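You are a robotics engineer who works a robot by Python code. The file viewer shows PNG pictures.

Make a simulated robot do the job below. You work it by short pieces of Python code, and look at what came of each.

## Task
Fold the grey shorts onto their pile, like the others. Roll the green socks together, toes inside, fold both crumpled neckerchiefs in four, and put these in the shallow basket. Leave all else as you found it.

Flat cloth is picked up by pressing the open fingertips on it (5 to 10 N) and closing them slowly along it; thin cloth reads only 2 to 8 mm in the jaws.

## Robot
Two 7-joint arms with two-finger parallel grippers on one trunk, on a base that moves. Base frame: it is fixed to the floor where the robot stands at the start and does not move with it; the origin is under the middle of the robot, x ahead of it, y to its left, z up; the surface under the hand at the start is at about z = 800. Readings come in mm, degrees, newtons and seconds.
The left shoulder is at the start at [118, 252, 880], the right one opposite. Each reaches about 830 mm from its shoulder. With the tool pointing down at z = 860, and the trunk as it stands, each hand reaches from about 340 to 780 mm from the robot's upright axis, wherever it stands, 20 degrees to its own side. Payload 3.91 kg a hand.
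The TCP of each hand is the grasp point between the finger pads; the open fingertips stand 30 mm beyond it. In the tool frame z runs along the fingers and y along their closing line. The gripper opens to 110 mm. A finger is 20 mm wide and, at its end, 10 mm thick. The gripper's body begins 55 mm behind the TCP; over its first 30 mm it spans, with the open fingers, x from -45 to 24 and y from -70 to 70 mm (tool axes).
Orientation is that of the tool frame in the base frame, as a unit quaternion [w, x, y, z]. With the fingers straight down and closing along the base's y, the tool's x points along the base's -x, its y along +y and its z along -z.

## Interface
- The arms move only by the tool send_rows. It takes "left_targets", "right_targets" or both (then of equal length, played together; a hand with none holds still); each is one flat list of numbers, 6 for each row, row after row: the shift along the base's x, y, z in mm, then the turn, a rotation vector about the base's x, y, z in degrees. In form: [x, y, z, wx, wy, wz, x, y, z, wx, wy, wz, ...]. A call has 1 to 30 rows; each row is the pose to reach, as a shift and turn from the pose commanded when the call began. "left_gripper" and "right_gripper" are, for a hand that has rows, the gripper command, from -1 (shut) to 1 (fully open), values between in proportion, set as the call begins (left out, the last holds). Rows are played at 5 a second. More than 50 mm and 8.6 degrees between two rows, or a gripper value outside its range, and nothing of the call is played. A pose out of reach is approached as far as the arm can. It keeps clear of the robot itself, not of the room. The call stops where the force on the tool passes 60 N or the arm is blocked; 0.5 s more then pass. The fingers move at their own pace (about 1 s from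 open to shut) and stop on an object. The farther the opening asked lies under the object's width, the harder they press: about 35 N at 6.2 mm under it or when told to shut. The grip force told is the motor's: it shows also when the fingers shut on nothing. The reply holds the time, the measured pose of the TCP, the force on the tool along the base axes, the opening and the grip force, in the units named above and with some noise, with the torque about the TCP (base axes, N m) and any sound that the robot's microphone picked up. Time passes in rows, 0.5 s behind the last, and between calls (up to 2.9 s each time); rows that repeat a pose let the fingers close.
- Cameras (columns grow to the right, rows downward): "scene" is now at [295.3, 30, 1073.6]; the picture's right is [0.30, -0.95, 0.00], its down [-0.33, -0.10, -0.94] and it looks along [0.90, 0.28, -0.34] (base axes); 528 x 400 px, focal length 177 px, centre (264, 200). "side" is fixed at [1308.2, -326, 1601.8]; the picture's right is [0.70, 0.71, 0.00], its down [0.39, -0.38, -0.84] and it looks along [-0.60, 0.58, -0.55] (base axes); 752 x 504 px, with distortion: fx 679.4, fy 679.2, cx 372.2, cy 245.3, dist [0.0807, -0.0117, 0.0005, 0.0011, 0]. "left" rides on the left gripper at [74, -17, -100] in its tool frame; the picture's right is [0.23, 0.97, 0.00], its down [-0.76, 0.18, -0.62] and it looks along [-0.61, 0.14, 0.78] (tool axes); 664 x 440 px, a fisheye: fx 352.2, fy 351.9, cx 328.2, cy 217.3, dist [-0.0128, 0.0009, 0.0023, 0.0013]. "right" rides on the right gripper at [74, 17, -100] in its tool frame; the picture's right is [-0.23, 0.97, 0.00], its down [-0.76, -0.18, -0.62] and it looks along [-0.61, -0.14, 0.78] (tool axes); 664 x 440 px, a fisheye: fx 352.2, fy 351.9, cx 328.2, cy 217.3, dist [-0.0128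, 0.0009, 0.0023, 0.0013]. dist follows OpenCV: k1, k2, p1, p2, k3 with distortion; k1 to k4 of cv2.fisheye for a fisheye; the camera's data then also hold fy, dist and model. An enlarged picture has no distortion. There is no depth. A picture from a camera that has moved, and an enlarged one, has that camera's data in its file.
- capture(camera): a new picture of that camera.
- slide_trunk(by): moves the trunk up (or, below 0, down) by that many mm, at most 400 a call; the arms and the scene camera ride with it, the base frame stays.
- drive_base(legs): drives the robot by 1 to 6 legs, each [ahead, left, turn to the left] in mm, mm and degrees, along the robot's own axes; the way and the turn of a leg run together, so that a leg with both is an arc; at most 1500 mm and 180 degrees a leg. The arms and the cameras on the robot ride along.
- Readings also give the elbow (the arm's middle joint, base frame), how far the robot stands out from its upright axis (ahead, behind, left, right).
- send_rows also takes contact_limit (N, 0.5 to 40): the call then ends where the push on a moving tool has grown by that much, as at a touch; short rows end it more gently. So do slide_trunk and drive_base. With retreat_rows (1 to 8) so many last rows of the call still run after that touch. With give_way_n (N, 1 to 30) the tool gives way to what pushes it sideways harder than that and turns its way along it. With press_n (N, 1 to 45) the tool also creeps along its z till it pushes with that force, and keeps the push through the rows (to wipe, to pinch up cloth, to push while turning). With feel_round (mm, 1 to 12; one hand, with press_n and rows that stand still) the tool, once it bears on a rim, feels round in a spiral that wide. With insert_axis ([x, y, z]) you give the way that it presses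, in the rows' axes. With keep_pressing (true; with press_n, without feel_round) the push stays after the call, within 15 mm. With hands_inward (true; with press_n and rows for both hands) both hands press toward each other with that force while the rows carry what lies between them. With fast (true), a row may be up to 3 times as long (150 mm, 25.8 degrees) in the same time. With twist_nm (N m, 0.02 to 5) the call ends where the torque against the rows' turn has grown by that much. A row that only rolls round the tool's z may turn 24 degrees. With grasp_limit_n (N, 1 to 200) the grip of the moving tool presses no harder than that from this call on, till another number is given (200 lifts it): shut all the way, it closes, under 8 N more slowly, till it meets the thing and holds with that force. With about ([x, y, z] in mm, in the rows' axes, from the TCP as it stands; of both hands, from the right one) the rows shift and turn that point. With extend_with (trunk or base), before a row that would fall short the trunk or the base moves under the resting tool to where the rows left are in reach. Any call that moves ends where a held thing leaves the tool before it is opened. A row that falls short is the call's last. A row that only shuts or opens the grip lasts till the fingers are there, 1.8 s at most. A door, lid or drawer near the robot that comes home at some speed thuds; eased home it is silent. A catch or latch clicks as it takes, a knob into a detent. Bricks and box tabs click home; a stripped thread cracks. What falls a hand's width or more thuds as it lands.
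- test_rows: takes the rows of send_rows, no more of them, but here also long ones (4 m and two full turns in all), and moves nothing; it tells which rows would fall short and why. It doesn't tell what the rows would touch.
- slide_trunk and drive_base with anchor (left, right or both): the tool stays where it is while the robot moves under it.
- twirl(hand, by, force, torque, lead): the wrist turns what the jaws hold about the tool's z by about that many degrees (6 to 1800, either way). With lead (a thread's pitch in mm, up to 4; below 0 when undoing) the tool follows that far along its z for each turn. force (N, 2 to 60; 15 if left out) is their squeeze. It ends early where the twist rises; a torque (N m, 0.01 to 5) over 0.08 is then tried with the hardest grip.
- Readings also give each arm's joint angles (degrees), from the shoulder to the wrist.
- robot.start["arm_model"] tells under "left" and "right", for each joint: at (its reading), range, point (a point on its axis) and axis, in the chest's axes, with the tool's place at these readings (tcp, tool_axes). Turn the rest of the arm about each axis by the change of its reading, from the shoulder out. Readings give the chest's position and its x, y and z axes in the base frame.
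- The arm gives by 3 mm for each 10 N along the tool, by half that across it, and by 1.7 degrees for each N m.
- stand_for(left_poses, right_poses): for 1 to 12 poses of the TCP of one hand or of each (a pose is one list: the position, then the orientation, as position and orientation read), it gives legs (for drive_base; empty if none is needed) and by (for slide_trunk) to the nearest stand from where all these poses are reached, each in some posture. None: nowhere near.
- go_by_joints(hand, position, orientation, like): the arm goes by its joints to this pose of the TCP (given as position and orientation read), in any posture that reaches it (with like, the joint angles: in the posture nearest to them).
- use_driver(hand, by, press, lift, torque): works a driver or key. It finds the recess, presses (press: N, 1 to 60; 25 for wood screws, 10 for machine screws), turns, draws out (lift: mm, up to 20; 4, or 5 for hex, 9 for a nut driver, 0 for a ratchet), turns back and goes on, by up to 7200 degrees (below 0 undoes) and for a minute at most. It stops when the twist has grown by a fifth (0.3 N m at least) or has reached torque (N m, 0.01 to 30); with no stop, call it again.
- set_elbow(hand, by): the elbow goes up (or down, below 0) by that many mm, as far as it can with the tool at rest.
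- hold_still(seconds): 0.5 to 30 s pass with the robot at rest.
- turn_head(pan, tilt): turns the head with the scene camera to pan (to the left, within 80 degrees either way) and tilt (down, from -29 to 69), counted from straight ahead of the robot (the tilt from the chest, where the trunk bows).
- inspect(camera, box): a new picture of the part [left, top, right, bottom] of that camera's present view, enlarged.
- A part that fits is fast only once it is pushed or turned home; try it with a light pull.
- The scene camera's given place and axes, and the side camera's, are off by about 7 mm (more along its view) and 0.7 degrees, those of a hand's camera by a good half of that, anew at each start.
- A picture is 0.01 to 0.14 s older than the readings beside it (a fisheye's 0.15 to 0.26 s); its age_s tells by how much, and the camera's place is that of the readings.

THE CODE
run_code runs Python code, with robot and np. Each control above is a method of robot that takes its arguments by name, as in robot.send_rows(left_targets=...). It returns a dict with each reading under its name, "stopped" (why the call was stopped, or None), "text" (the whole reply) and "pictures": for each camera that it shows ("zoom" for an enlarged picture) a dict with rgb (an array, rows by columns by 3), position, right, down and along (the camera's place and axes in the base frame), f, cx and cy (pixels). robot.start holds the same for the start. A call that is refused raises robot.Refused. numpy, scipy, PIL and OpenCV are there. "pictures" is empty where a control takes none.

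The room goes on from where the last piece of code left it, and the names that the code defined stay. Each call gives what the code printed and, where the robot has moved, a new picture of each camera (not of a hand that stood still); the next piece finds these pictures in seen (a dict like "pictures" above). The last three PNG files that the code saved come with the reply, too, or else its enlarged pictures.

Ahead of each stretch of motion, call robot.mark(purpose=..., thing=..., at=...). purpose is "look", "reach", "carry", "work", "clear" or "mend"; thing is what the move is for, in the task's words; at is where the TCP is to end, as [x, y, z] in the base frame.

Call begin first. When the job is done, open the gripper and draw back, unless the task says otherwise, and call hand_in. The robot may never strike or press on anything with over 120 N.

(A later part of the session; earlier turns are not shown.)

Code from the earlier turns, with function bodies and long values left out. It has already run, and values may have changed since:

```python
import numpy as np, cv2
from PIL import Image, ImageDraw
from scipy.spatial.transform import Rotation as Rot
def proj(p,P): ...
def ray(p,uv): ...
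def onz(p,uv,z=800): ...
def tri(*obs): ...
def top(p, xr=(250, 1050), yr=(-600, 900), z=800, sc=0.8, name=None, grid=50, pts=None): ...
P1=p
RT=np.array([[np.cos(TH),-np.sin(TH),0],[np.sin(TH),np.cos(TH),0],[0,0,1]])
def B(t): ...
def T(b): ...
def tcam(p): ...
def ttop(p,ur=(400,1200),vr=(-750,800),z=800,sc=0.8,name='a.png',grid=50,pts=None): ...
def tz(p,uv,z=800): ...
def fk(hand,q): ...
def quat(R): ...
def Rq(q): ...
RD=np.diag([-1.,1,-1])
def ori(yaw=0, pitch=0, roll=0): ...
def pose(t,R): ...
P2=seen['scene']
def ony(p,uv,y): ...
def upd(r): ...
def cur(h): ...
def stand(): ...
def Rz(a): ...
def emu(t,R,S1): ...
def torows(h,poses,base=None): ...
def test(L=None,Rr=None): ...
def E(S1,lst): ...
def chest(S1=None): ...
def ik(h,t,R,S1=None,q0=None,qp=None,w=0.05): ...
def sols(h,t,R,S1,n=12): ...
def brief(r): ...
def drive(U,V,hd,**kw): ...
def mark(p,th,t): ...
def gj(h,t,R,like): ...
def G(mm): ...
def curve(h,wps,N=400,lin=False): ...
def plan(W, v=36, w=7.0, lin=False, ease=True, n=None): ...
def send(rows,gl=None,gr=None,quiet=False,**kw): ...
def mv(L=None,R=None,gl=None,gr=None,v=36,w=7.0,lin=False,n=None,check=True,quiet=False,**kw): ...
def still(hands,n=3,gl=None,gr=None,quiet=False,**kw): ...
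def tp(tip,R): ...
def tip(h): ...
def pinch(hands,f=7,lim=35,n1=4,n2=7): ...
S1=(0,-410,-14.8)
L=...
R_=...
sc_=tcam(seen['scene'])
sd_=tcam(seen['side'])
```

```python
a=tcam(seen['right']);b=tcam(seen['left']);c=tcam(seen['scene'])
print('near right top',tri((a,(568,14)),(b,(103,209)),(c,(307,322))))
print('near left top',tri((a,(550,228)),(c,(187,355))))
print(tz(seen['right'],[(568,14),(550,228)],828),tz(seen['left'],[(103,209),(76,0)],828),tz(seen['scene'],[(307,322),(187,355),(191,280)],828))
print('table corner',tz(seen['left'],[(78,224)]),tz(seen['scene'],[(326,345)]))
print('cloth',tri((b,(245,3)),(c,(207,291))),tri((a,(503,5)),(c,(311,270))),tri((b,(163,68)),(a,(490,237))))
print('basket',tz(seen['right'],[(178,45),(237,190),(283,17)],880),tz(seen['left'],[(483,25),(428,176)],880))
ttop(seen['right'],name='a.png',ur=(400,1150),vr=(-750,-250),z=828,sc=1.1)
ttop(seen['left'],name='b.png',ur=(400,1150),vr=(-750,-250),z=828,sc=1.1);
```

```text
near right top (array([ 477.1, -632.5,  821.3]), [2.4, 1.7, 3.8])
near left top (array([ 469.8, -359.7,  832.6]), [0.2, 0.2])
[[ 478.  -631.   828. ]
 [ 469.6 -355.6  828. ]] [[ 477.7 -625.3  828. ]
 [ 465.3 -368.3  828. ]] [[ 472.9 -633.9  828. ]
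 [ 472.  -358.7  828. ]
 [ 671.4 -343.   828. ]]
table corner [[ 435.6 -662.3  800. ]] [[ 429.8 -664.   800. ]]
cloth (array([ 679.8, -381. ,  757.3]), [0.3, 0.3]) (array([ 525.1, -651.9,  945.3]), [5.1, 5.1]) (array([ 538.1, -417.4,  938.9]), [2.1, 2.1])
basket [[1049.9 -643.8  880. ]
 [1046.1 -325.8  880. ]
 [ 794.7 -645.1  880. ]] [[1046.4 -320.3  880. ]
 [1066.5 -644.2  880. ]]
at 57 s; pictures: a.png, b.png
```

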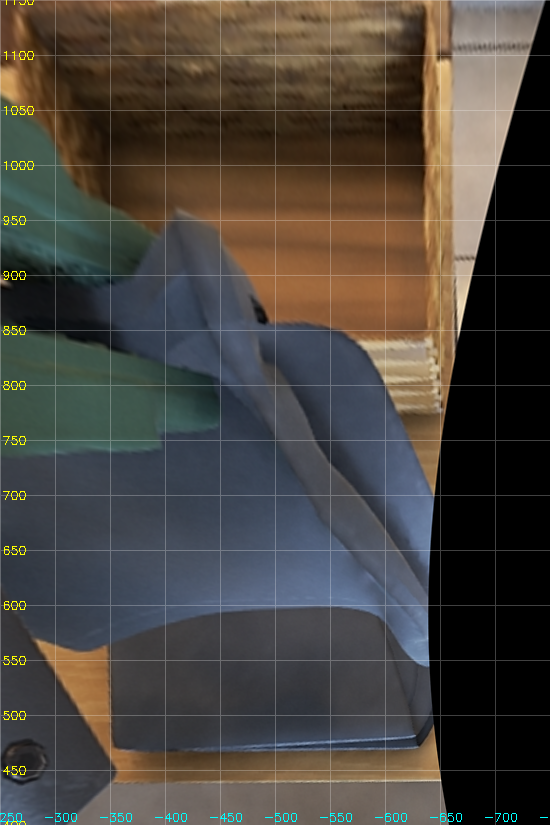

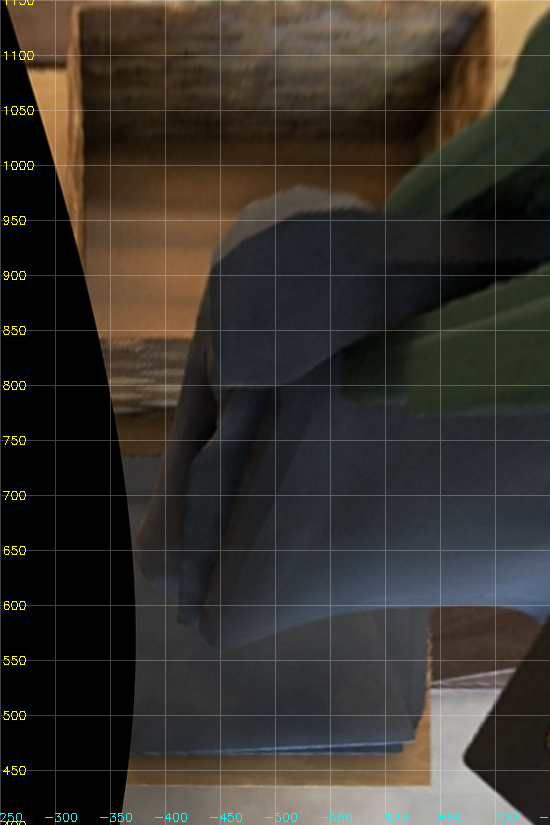

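```python
def both(lst,VL,VR,yl=-90,yr=90):
    return dict(L=[tp([u,VL,z],ori(yl,p)) for u,z,p in lst],R=[tp([u,VR,z],ori(yr,p)) for u,z,p in lst])
mark('carry','grey shorts',[475,-394,865])
r=mv(**both([(700,1118,42),(757,1100,46),(755,1070,46),(715,1008,47),(655,958,49)],-394,-589),v=20,w=5)
```

```text
t 62.1 stopped None stand [  13.7 -410.1  -14.3] trunk [-345.0, 170.0]
  left [ 632.4 -394.9  977.8] z [ 0.75 -0.01 -0.66] y [0.66 0.   0.75] F [-0.1 -1.4 -1.5] open 10.2 grip 30.5 q [130, 36, -97, 114, 47, -87, 4] elb [ 463.  -87. 1122.]
  right [ 632.2 -589.7  978. ] z [ 0.75  0.   -0.66] y [-0.66 -0.   -0.75] F [-0.3  2.  -0.5] open 9.2 grip 30.8 q [122, 21, -88, 95, 47, -70, -22] elb [ 311. -841. 1089.]
  >> left joints allow a turn about the tool's z of: [200.0, -250.0]
  >> right joints allow a turn about the tool's z of: [250.0, -190.0]
at 62 s; pictures: scene, right, left, side
```

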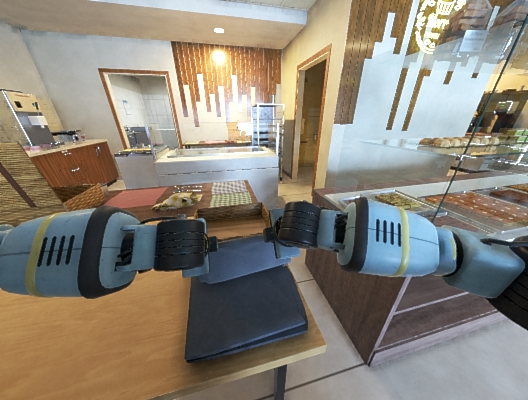

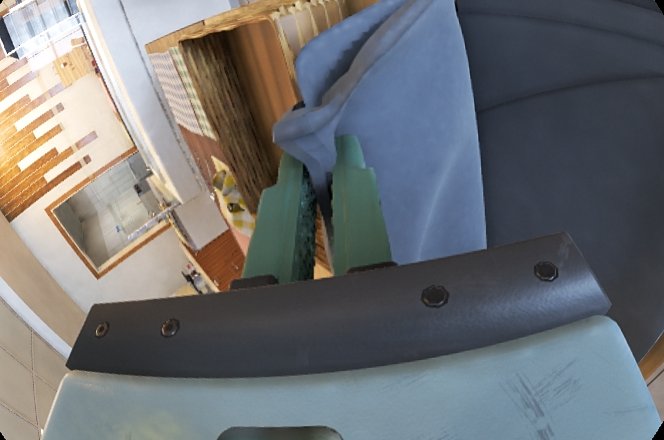

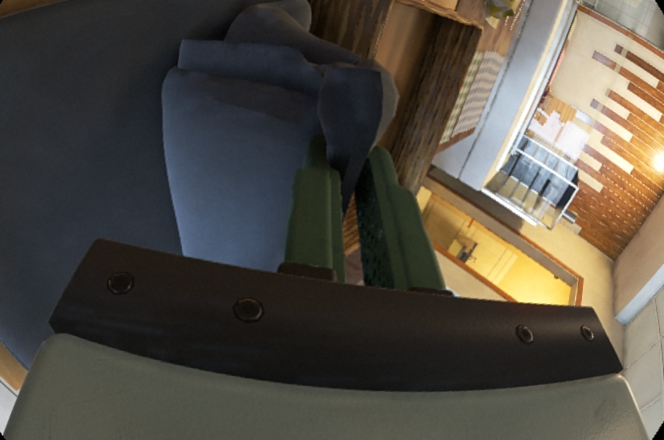

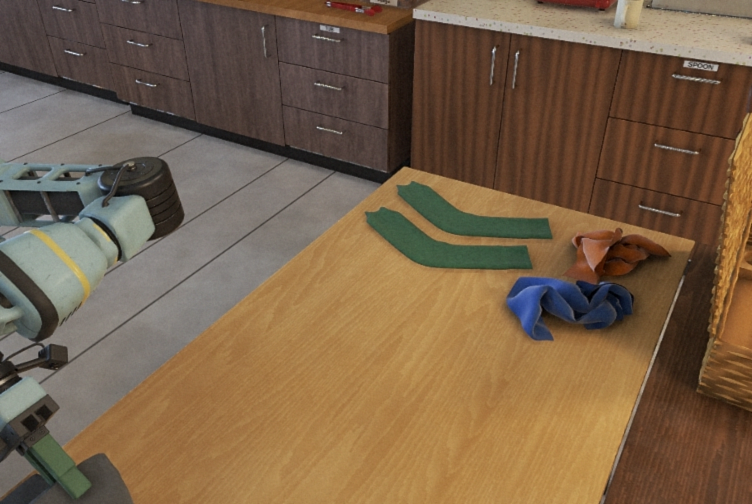

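```python
r=mv(**both([(570,890,53),(502,853,56)],-394,-588),v=20,w=5)
```

```text
t 65.1 stopped None stand [  13.7 -410.1  -14.3] trunk [-345.0, 170.0]
  left [ 477.8 -393.4  869.6] z [ 0.83  0.   -0.56] y [ 0.56 -0.    0.83] F [ 1.1 -1.3 -1.3] open 10.2 grip 30.4 q [117, 28, -109, 137, 26, -112, 32] elb [ 475. -136. 1047.]
  right [ 477.8 -588.   870.2] z [ 0.83  0.   -0.56] y [-0.56 -0.   -0.83] F [0.3 1.9 0. ] open 8.9 grip 30.8 q [109, 31, -100, 130, 16, -83, 2] elb [ 269. -890. 1014.]
  >> left joints allow a turn about the tool's z of: [250.0, -150.0]
  >> right joints allow a turn about the tool's z of: [250.0, -230.0]
at 65 s; pictures: scene, right, left, side
```

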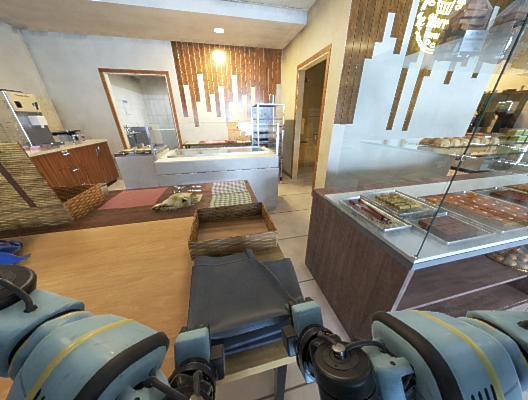

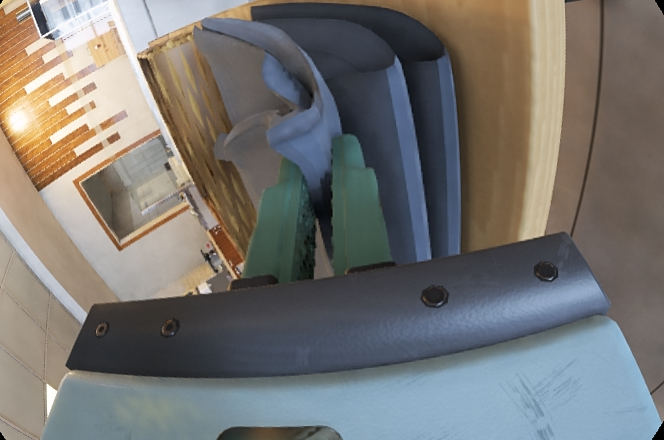

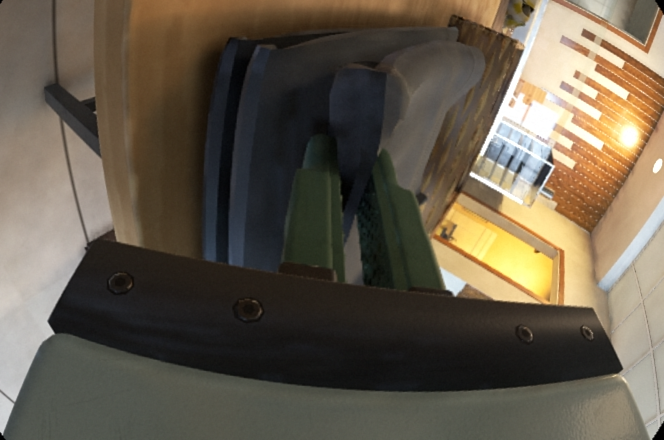

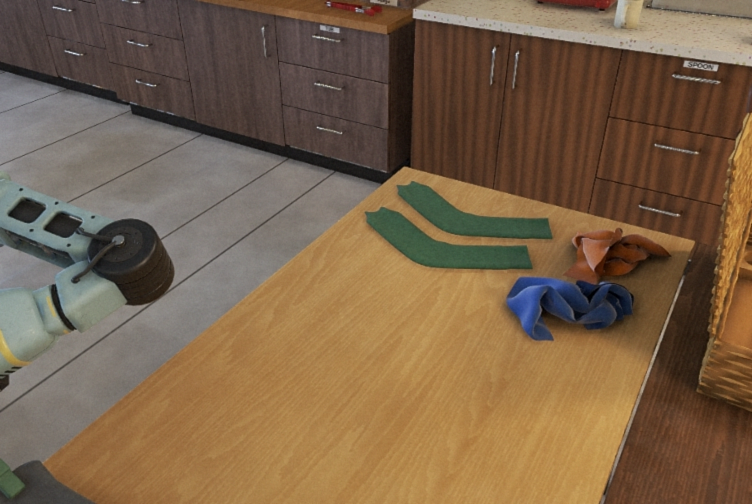

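```python
z=robot.inspect(camera='scene',box=[165,225,335,375])['pictures']['zoom'];Image.fromarray(z['rgb']).save('a.png')
ttop(z,name='b.png',ur=(400,900),vr=(-750,-250),z=838,sc=1.5)
z=robot.inspect(camera='right',box=[170,0,470,260])['pictures']['zoom'];Image.fromarray(z['rgb']).save('c.png')
```

```text
at 65 s; pictures: a.png, b.png, c.png
```

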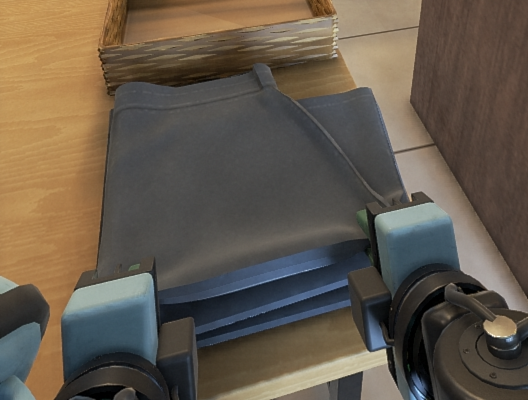

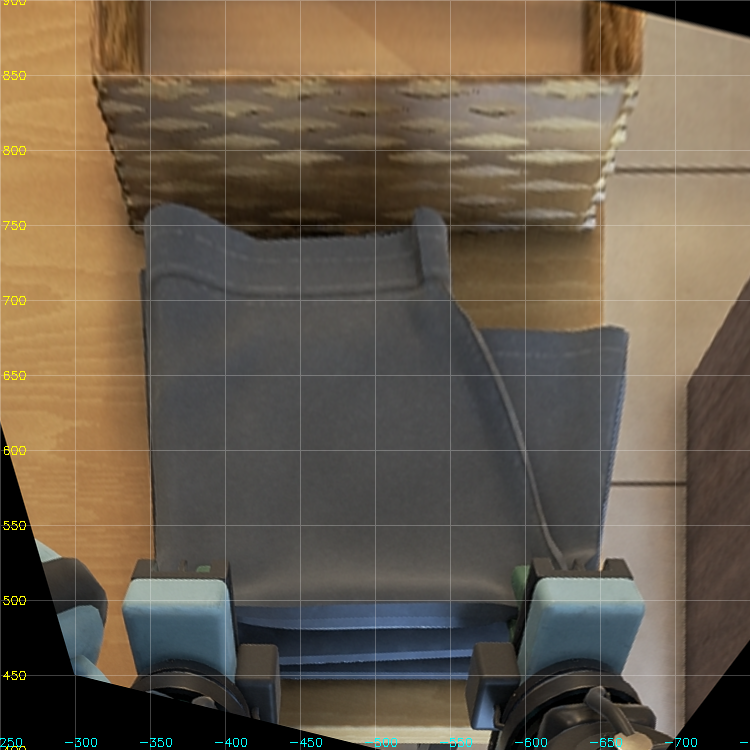

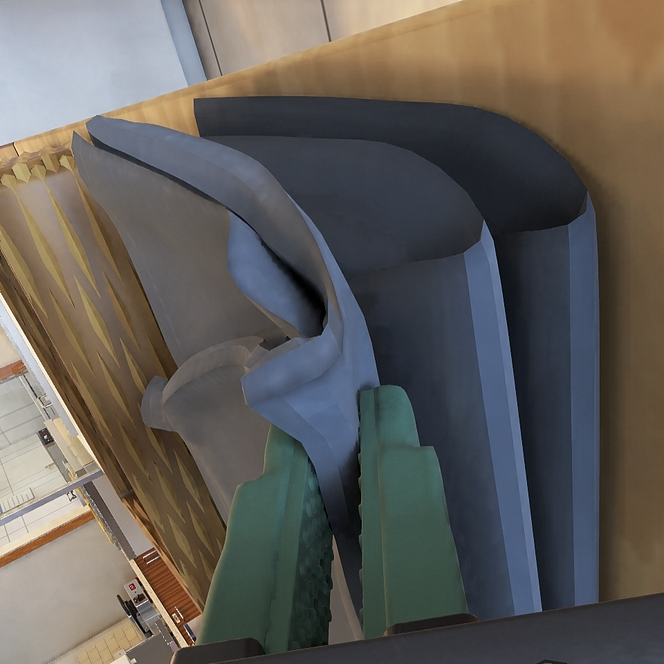

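```python
mark('clear','grey shorts',[470,-380,990])
def release(W,gl=None,gr=None,hold=3,d0=None,v=26,w=6,**kw):
    rows=plan(W,v,w)
    for h in rows:
        t,R=cur(h);rows[h]=[(t,R)]*hold+rows[h]
    tx=test(rows.get('left')[:30] if 'left' in rows else None,rows.get('right')[:30] if 'right' in rows else None)
    if 'every row is in reach' not in tx: raise RuntimeError(tx)
    return send(rows,gl=gl,gr=gr,**kw)
W={'left':[tp([468,-393,858],ori(-90,50)),tp([452,-388,880],ori(-90,40)),tp([470,-360,980],ori(-80,15))],
   'right':[tp([468,-589,858],ori(90,50)),tp([452,-592,880],ori(90,40)),tp([470,-610,980],ori(80,15))]}
r=release(W,gl=30,gr=30,hold=2,v=22,w=6)
```

```text
t 68.4 stopped None stand [  13.7 -410.1  -14.3] trunk [-345.0, 170.0]
  left [ 461.9 -360.  1009.1] z [ 0.26 -0.   -0.97] y [0.95 0.18 0.26] F [-0.3 -0.2 -0.4] open 30.0 grip 0.0 q [138, 42, -86, 128, 94, -97, 20] elb [ 443.  -55. 1161.]
  right [ 462.2 -609.9 1007.9] z [ 0.26  0.   -0.97] y [-0.95  0.17 -0.25] F [-0.1  0.4  0. ] open 30.0 grip 0.0 q [125, 29, -75, 111, 85, -99, -13] elb [ 284. -880. 1111.]
  >> left joints allow a turn about the tool's z of: [190.0, -150.0]
  >> right joints allow a turn about the tool's z of: [180.0, -160.0]
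at 68 s; pictures: scene, right, left, side
```

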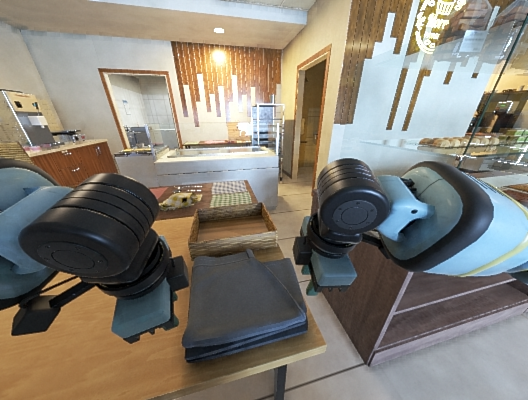

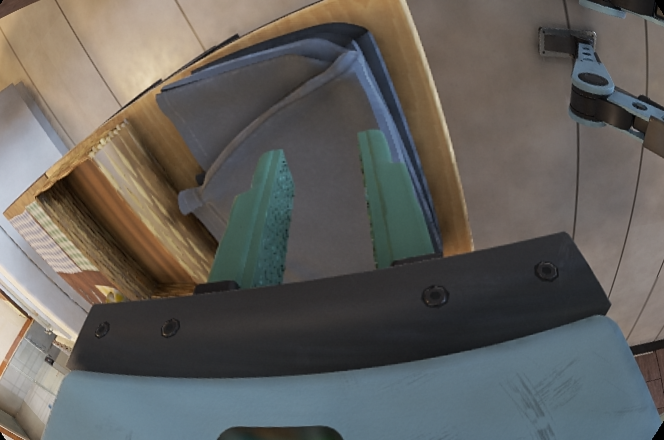

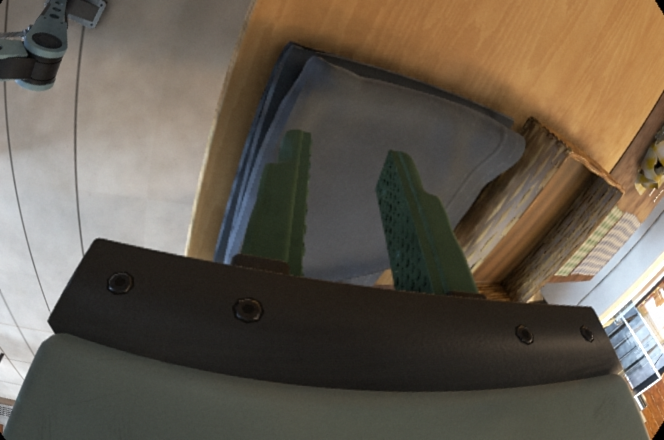

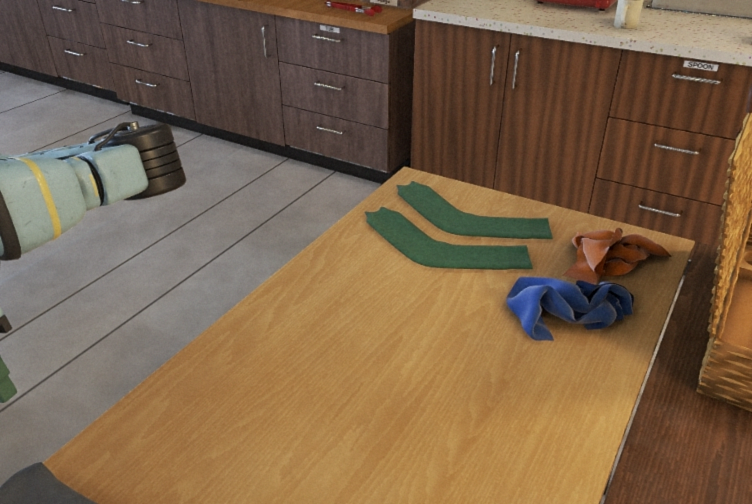

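```python
z=robot.inspect(camera='scene',box=[165,235,335,375])['pictures']['zoom'];Image.fromarray(z['rgb']).save('a.png')
print('robot foot',tz(seen['right'],[(540,30),(540,55),(595,35),(575,95)],20),tz(seen['left'],[(100,25),(70,15)],20),stand())
print('leg foot',tz(P1,[(362,367)],0),tz(P2,[(348,374)],0))
SK=robot.inspect(camera='side',box=[350,160,570,300])['pictures']['zoom']
ttop(SK,name='b.png',ur=(430,930),vr=(340,780),z=803,sc=1.8)
def scan(h,seq,S1,q0,w=0.1):
    q=np.array(q0,float);out=[]
    for t,R in seq:
        q,e,pts=ik(h,t,R,S1,q0=q,qp=q,w=w);out.append((q.round().astype(int).tolist(),round(e,1),pts[3].round().tolist()))
    for o in out: print('   ',o)
def lean(az,l,cam=1):
    # closing along azimuth az (table frame); l>0: body leans toward az (fingertips point back); cam=+1 camera to the left of az
    return RT@Rz(az)@Rot.from_euler('y',l,degrees=True).as_matrix()@Rz(-90*cam)@RD
for S1 in[(190,780,-35),(230,850,-45)]:
    print(S1)
    scan('left',[tp([500,655,803],lean(-21,0)),tp([500,655,803],lean(-21,-25)),tp([600,620,820],lean(-21,55)),tp([600,620,803],lean(-10,-35)),tp([720,600,830],lean(20,55)),tp([700,600,803],lean(27,-40)),tp([800,640,830],lean(27,55))],S1,[116,36,-78,109,89,-100,-3])
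```

```text
robot foot [[ 127.2 -372.8   20. ]
 [ 141.4 -292.6   20. ]
 [ -60.5 -335.6   20. ]
 [  32.5 -137.9   20. ]] [[  71.9 -587.7   20. ]
 [ -36.6 -567.8   20. ]] [  13.71918655 -410.12547339  -14.3       ]
leg foot [[ 585.9 -630.6    0. ]] [[ 576.1 -628.3    0. ]]
(190, 780, -35)
    ([115, 28, -96, 133, 80, -87, 30], np.float64(0.0), [718.0, 873.0, 1045.0])
    ([128, 11, -114, 142, 62, -92, 57], np.float64(0.1), [686.0, 785.0, 1109.0])
    ([113, 23, -101, 71, 136, -101, -29], np.float64(0.0), [709.0, 846.0, 1031.0])
    ([128, 17, -116, 130, 57, -95, 52], np.float64(0.0), [701.0, 814.0, 1106.0])
    ([102, 34, -77, 60, 130, -94, -10], np.float64(0.0), [715.0, 913.0, 994.0])
    ([129, 11, -118, 100, 73, -97, 61], np.float64(0.0), [687.0, 787.0, 1112.0])
    ([106, 33, -81, 41, 133, -101, -19], np.float64(0.1), [717.0, 905.0, 1009.0])
(230, 850, -45)
    ([115, 23, -96, 130, 80, -87, 41], np.float64(0.0), [756.0, 827.0, 1044.0])
    ([129, 5, -112, 135, 70, -92, 66], np.float64(0.0), [694.0, 741.0, 1118.0])
    ([108, 28, -93, 77, 133, -96, -19], np.float64(0.0), [763.0, 857.0, 1011.0])
    ([130, 12, -117, 125, 65, -95, 61], np.float64(0.0), [722.0, 772.0, 1117.0])
    ([96, 43, -70, 74, 127, -86, 0], np.float64(0.0), [776.0, 948.0, 979.0])
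    ([130, 11, -119, 98, 80, -98, 68], np.float64(0.0), [718.0, 768.0, 1116.0])
    ([98, 47, -71, 64, 130, -90, -7], np.float64(0.0), [781.0, 970.0, 993.0])
at 68 s; pictures: a.png, b.png
```

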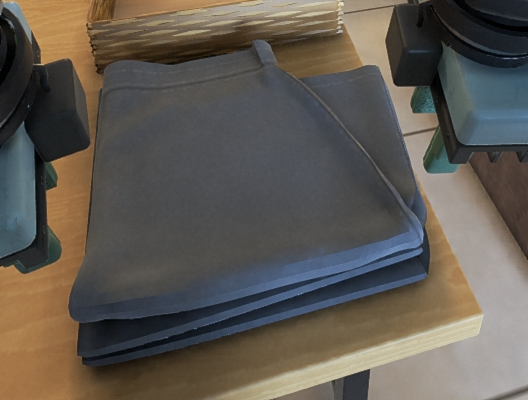

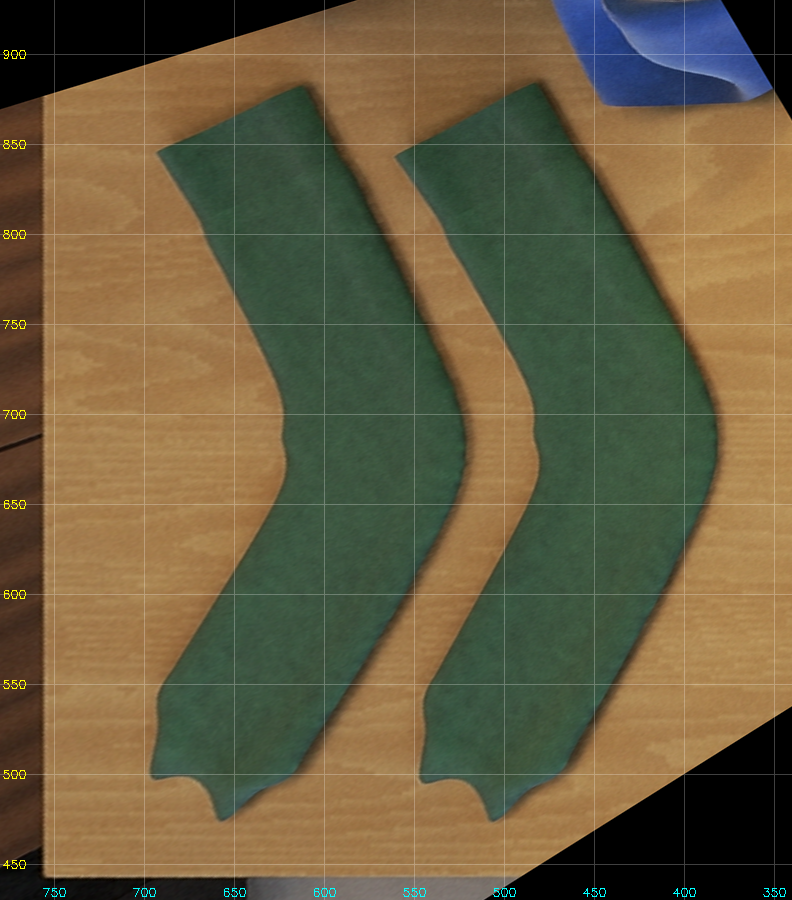

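```python
def drive2(U,V,hd,turn_first=False,**kw):
    S0=stand();dv=np.array([U-S0[0],V-S0[1],0]);dt=float(hd-S0[2])
    d=Rz(-(hd if turn_first else S0[2]))@dv
    a=[float(d[0]),float(d[1]),0.0];b=[0.0,0.0,dt]
    return brief(robot.drive_base(legs=[b,a] if turn_first else [a,b],**kw))
mark('reach','green socks',[835,505,835])
r=drive2(205,820,-42)
```

```text
t 80.7 stopped None stand [198.4 817.7 -41.8] trunk [-345.0, 169.0]
  left [ 620.5  658.  1009.2] z [ 0.23 -0.12 -0.97] y [ 0.92 -0.28  0.26] F [-0.3 -0.  -0.4] open 30.0 grip 0.1 q [138, 42, -86, 128, 94, -97, 20] elb [ 746.  937. 1162.]
  right [ 504.2  436.9 1007.9] z [ 0.23 -0.12 -0.96] y [-0.76  0.6  -0.26] F [-0.1  0.3  0. ] open 30.0 grip 0.0 q [125, 29, -75, 112, 85, -99, -13] elb [ 222.  281. 1111.]
at 81 s; pictures: scene, right, left, side
```

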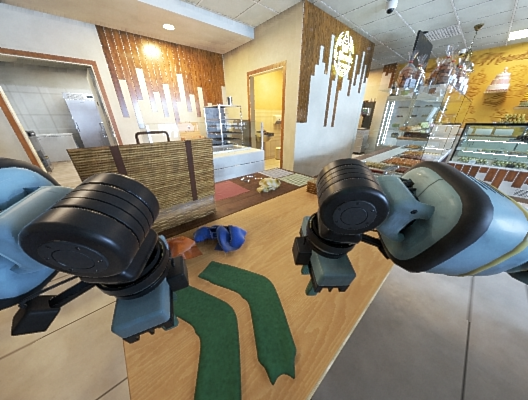

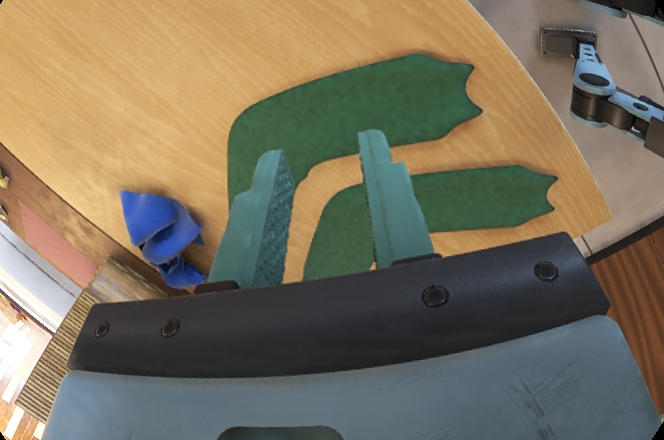

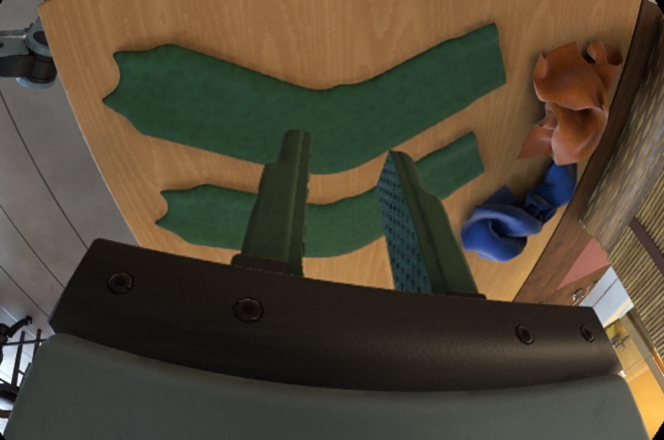

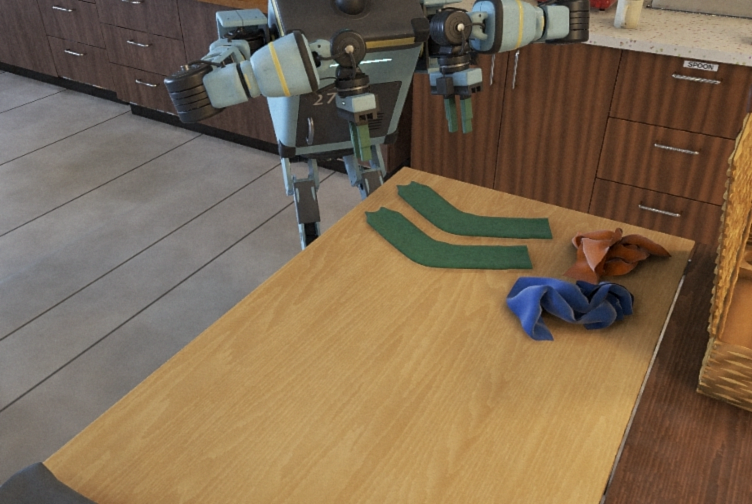

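```python
P4=dict(seen)
ttop(seen['left'],name='a.png',ur=(430,1150),vr=(250,780),z=803,sc=1.3)
ttop(seen['right'],name='b.png',ur=(430,1150),vr=(250,780),z=803,sc=1.3)
print('L cam: B toe',tz(seen['left'],[(114,53),(103,101)],803),'A toe',tz(seen['left'],[(161,192),(155,222)],803),'B cuff',tz(seen['left'],[(495,22),(506,80)],803),'A cuff',tz(seen['left'],[(473,130),(485,171)],803))
print('R cam: A toe',tz(seen['right'],[(482,112),(474,67)],803),'B toe',tz(seen['right'],[(555,209),(557,178)],803))
def lean2(az,l,side,cam=1):
    # side>0: body leans to the left of az
    return RT@Rz(az)@Rot.from_euler('x',-side,degrees=True).as_matrix()@Rot.from_euler('y',l,degrees=True).as_matrix()@Rz(-90*cam)@RD
for sd in(0,15,25):
  print(sd,test([tp([830,503,805],lean2(28,0,sd)),tp([830,548,915],lean2(28,0,sd)),tp([830,637,812],lean2(28,0,sd))],[tp([525,500,805],lean(-28,0,-1)),tp([525,548,915],lean(-28,0,-1)),tp([527,648,812],lean(-28,0,-1))]))
```

```text
L cam: B toe [[489.8 687.9 803. ]
 [464.2 648.7 803. ]] A toe [[482.9 533.6 803. ]
 [459.7 495.4 803. ]] B cuff [[846.6 668.7 803. ]
 [875.9 599.5 803. ]] A cuff [[840.4 535.2 803. ]
 [876.4 465.6 803. ]]
R cam: A toe [[484.8 538.9 803. ]
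 [462.7 500.8 803. ]] B toe [[485.6 687.2 803. ]
 [464.1 649.8 803. ]]
0 every row is in reach
15 every row is in reach
25 every row is in reach
at 81 s; pictures: scene, side, a.png, b.png
```

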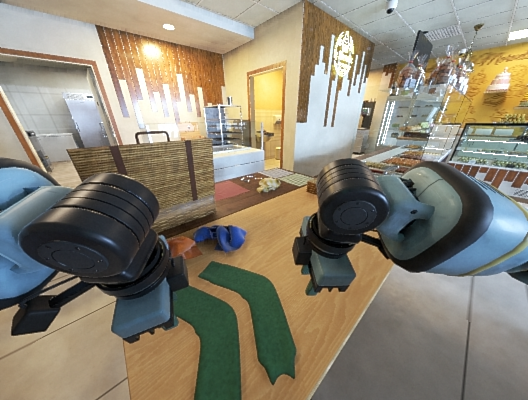

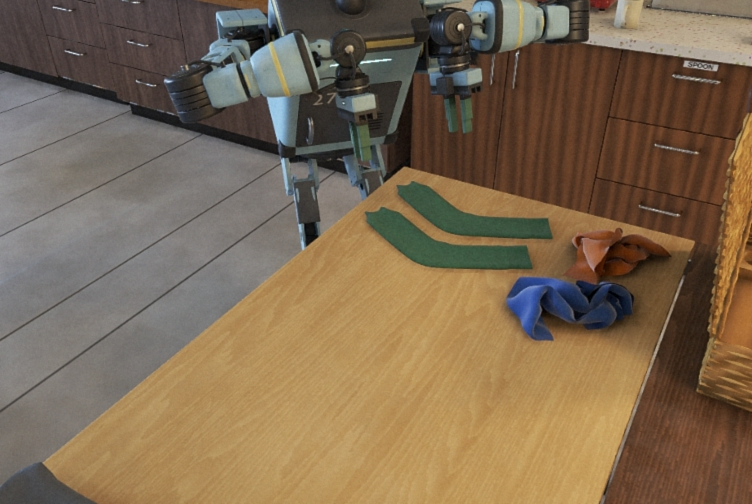

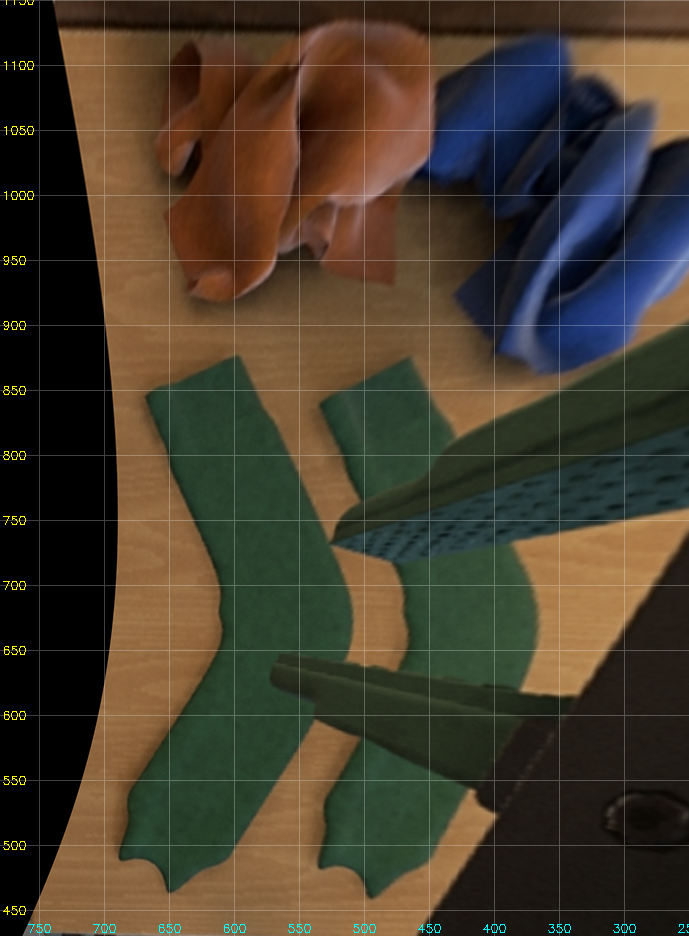

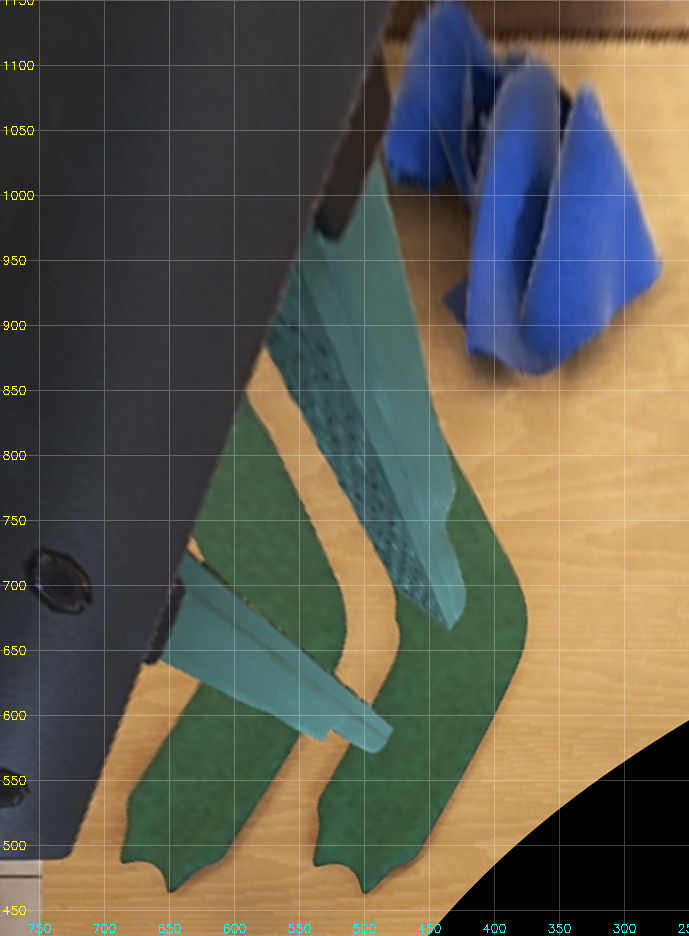

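```python
def dirv(az): return np.array([np.cos(np.radians(az)),np.sin(np.radians(az)),0])
RLs=lean2(28,0,12);RRs=lean(-28,0,-1)
mark('reach','green socks',[830,486,833])
r=mv(L=[tp([825,492,870],RLs),tp([831,487,812],RLs)],R=[tp([511,494,870],RRs),tp([511,497,811],RRs)],gl=36,gr=36,v=32)
```

```text
t 83.8 stopped None stand [198.4 817.6 -41.8] trunk [-345.0, 169.0]
  left [827.8 492.6 841.5] z [ 0.1  -0.18 -0.98] y [0.88 0.47 0.  ] F [-0.1  0.  -0.2] open 36.0 grip 0.2 q [116, 23, -91, 61, 84, -74, 19] elb [ 727.  823. 1054.]
  right [511.3 497.1 840.9] z [ 0.  0. -1.] y [-0.88  0.47  0.  ] F [-0.1  0.1 -0.2] open 36.0 grip 0.1 q [110, 20, -87, 105, 80, -92, -19] elb [ 266.  310. 1024.]
  >> left joints allow a turn about the tool's z of: [190.0, -150.0]
  >> right joints allow a turn about the tool's z of: [200.0, -150.0]
at 84 s; pictures: scene, right, left, side
```

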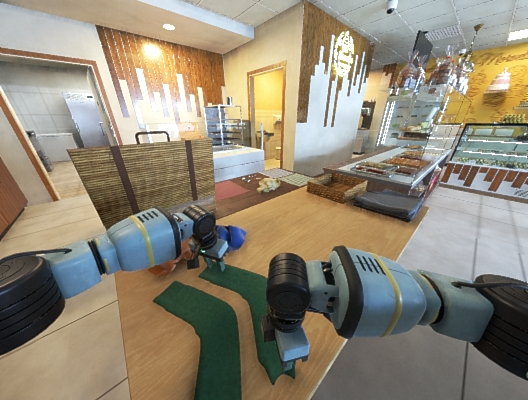

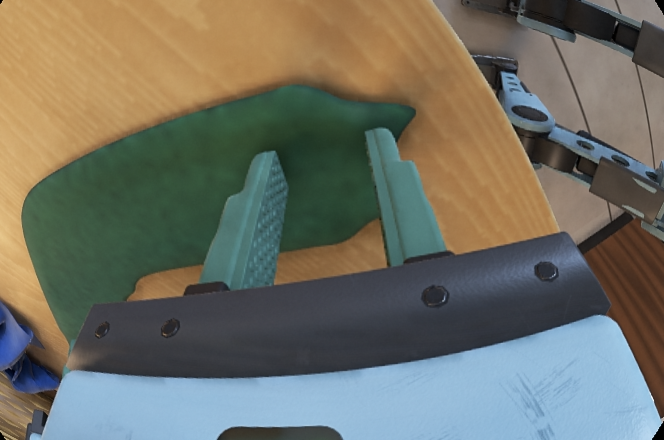

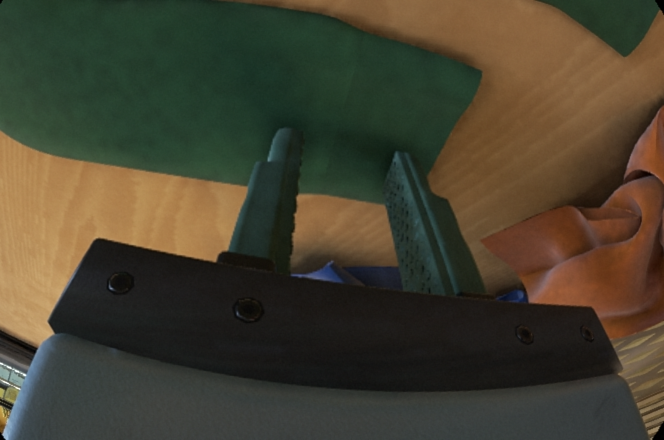

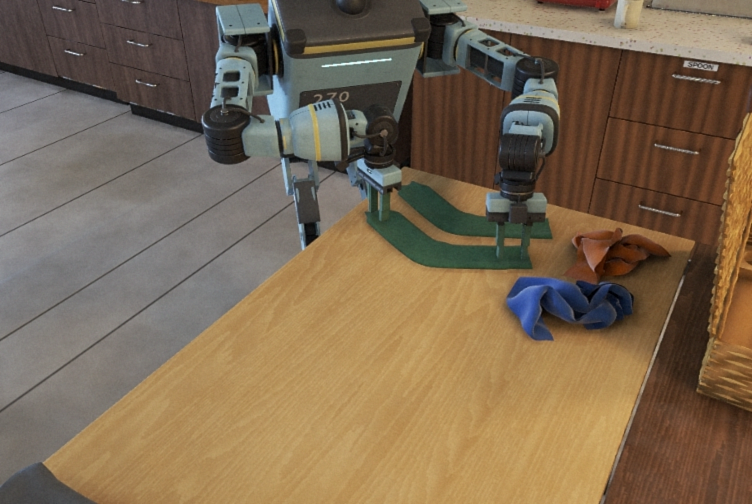

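```python
def pinch2(sh,f=7,lim=40,n1=4,n2=7,quiet=False):
    # sh: {hand: shift (table frame) made while the fingers close}
    hands=list(sh)
    r=still(hands,n=n1,press_n=f,insert_axis=[0,0,-1],quiet=True)
    print('pressed',[(h,tip(h).round(1).tolist(),r[h+'_wrist_force'][2]) for h in hands])
    k={}
    for h in hands:
        d=B(sh[h]);o=[]
        for i in range(n2): o+=[float(v) for v in d*min(1,(i+1)/3)]+[0,0,0]
        k[h+'_targets']=o;k[h+'_gripper']=-1
    r=upd(robot.send_rows(press_n=f,insert_axis=[0,0,-1],grasp_limit_n=lim,**k))
    if not quiet: brief(r)
    return r
mark('work','green socks',[820,481,833])
r=pinch2({'left':-13*dirv(28),'right':13*dirv(-28)})
tl=tip('left');tr=tip('right');print(tl,tr)
```

```text
pressed [('left', [831.1, 487.1, 806.0], 5.6), ('right', [511.6, 497.3, 803.4], 8.5)]
t 86.4 stopped None stand [198.4 817.7 -41.8] trunk [-345.0, 169.0]
  left [816.6 486.7 835.1] z [ 0.1  -0.19 -0.98] y [ 0.88  0.47 -0.  ] F [1.6 1.  7.5] open 4.3 grip 3.9 q [115, 22, -91, 62, 83, -73, 21] elb [ 725.  820. 1050.]
  right [522.6 492.  833.5] z [ 0.  0. -1.] y [-0.88  0.47 -0.  ] F [-1.   0.9  7.9] open 2.3 grip 35.4 q [110, 18, -87, 102, 80, -92, -22] elb [ 270.  314. 1020.]
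  >> left joints allow a turn about the tool's z of: [190.0, -150.0]
  >> right joints allow a turn about the tool's z of: [200.0, -150.0]
[819.59729981 481.00616758 805.80456806] [522.70101633 492.01757935 803.50006004]
at 86 s; pictures: scene, right, left, side
```

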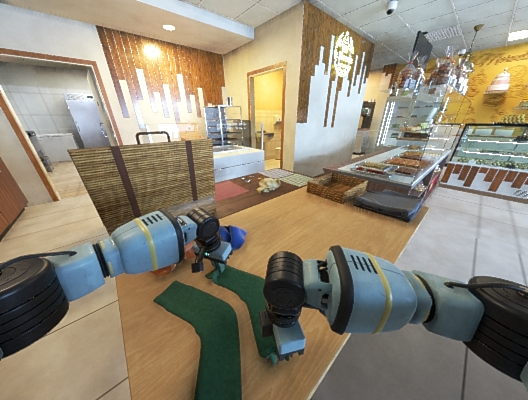

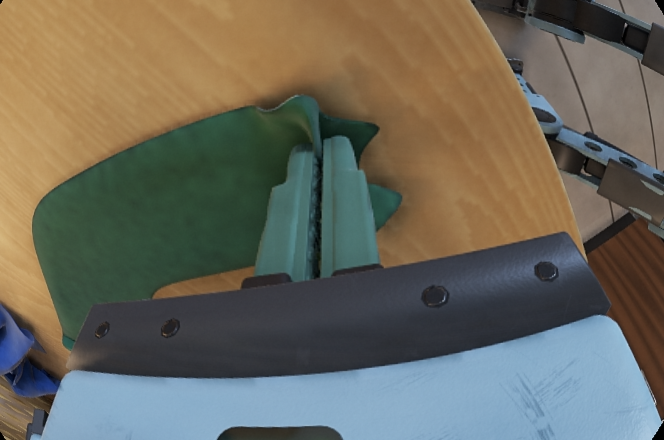

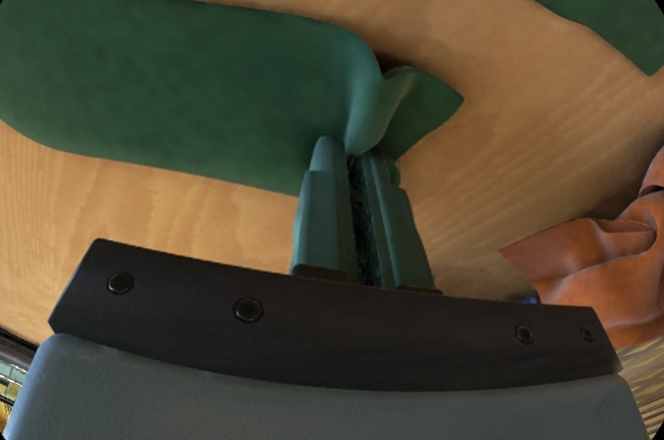

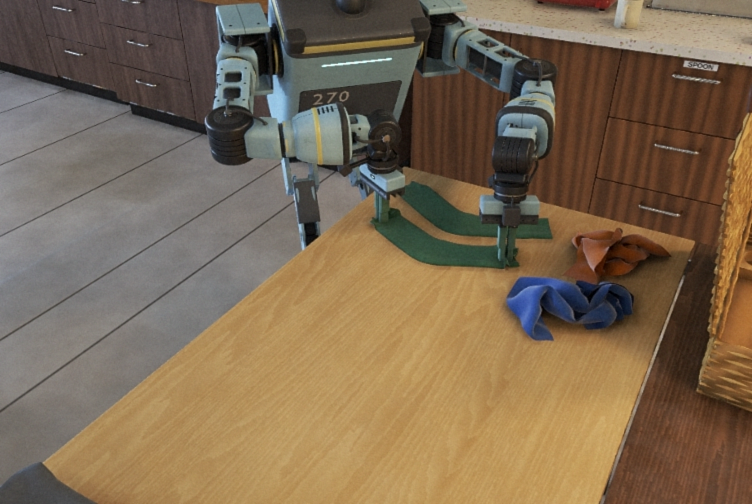

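```python
mark('carry','green socks',list(tl+[3,134,40]))
def off(h,base,R,lst): return [tp(base+np.array(o,float),R) for o in lst]
r=mv(L=off('left',tl,RLs,[(0,2,12),(0,15,70),(1,50,112),(2,85,98)]),R=off('right',tr,RRs,[(0,2,12),(0,15,70),(1,55,112),(1,95,98)]),gl=0,gr=0,v=22,grasp_limit_n=200)
ttop(robot.inspect(camera='side',box=[350,140,590,300])['pictures']['zoom'],name='b.png',ur=(430,930),vr=(340,780),z=803,sc=1.6);
```

```text
t 88.8 stopped None stand [198.4 817.6 -41.8] trunk [-345.0, 169.0]
  left [818.8 571.8 928.6] z [ 0.09 -0.18 -0.98] y [ 0.89  0.46 -0.  ] F [ 0.   0.  -0.3] open 3.0 grip 35.2 q [124, 39, -88, 83, 87, -83, 24] elb [ 753.  909. 1093.]
  right [523.6 586.4 927.7] z [-0. -0. -1.] y [-0.88  0.48  0.  ] F [ 0.2 -0.1 -0.3] open 2.3 grip 34.9 q [118, 7, -81, 104, 89, -100, -6] elb [ 327.  355. 1068.]
  >> left joints allow a turn about the tool's z of: [190.0, -150.0]
  >> right joints allow a turn about the tool's z of: [180.0, -160.0]
at 89 s; pictures: scene, right, left, side, b.png
```

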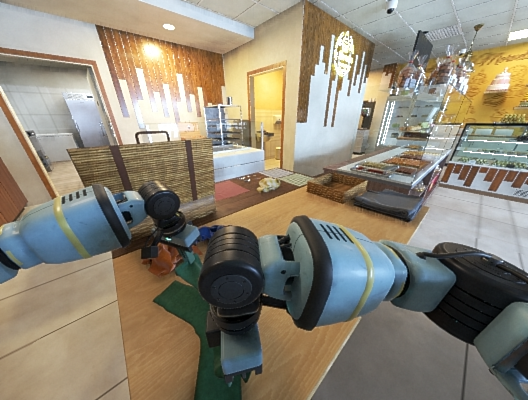

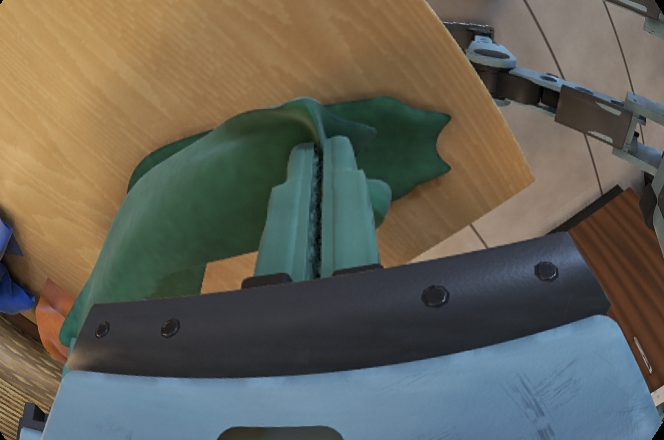

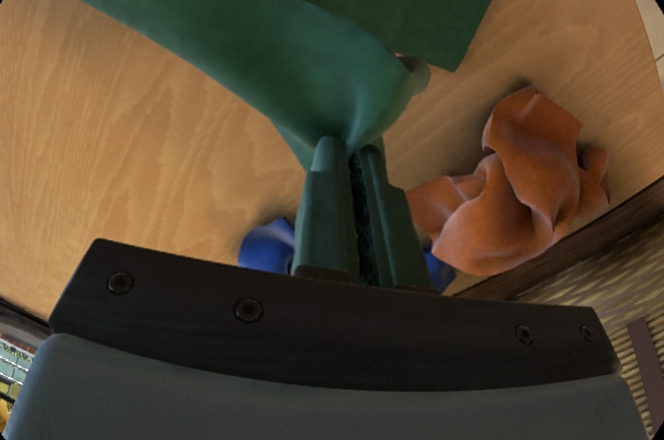

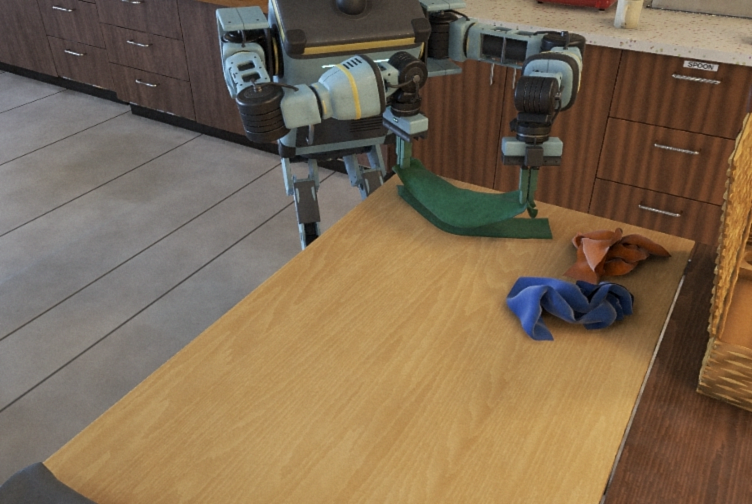

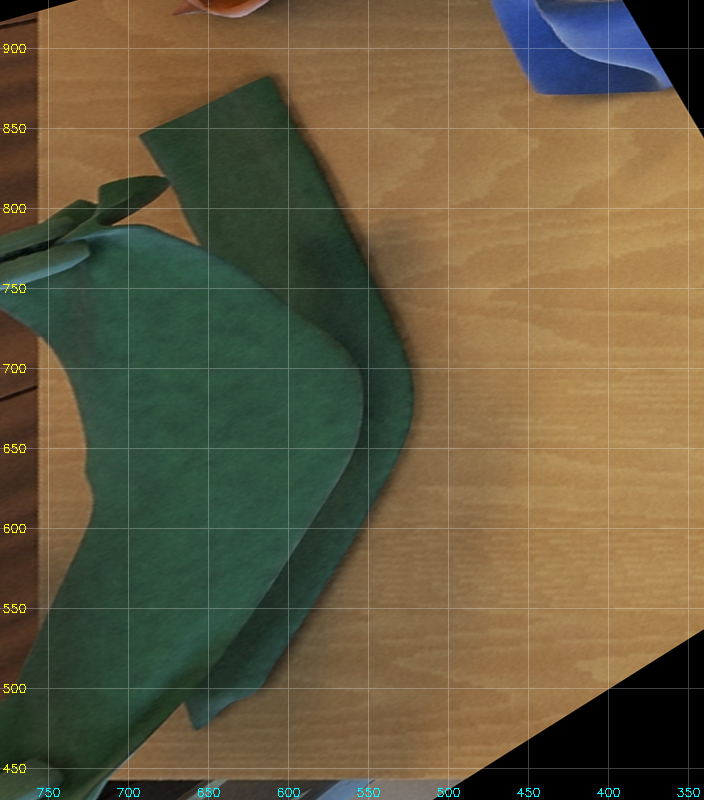

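```python
r=mv(L=off('left',tl,RLs,[(2,103,55),(3,134,12)]),R=off('right',tr,RRs,[(1,115,55),(2,149,12)]),v=20)
def sideview(name='b.png',ur=(430,930),vr=(400,800),z=805,box=(350,140,590,300),sc=1.7):
    p=robot.inspect(camera='side',box=list(box))['pictures']['zoom'];ttop(p,name=name,ur=ur,vr=vr,z=z,sc=sc);return p
p=sideview();Image.fromarray(p['rgb']).save('a.png')
```

```text
t 91.0 stopped None stand [198.4 817.6 -41.8] trunk [-345.0, 169.0]
  left [818.7 620.  847.7] z [ 0.1  -0.18 -0.98] y [0.88 0.47 0.01] F [ 0.   0.  -0.2] open 3.0 grip 34.5 q [116, 47, -91, 92, 81, -75, 27] elb [ 756.  959. 1060.]
  right [525.  641.  845.7] z [-0.  0. -1.] y [-0.88  0.47  0.  ] F [-0.  -0.1 -0.1] open 2.3 grip 34.5 q [111, 0, -89, 103, 80, -93, -1] elb [ 349.  388. 1024.]
  >> left joints allow a turn about the tool's z of: [190.0, -150.0]
  >> right joints allow a turn about the tool's z of: [180.0, -170.0]
at 91 s; pictures: scene, right, left, side, b.png, a.png
```

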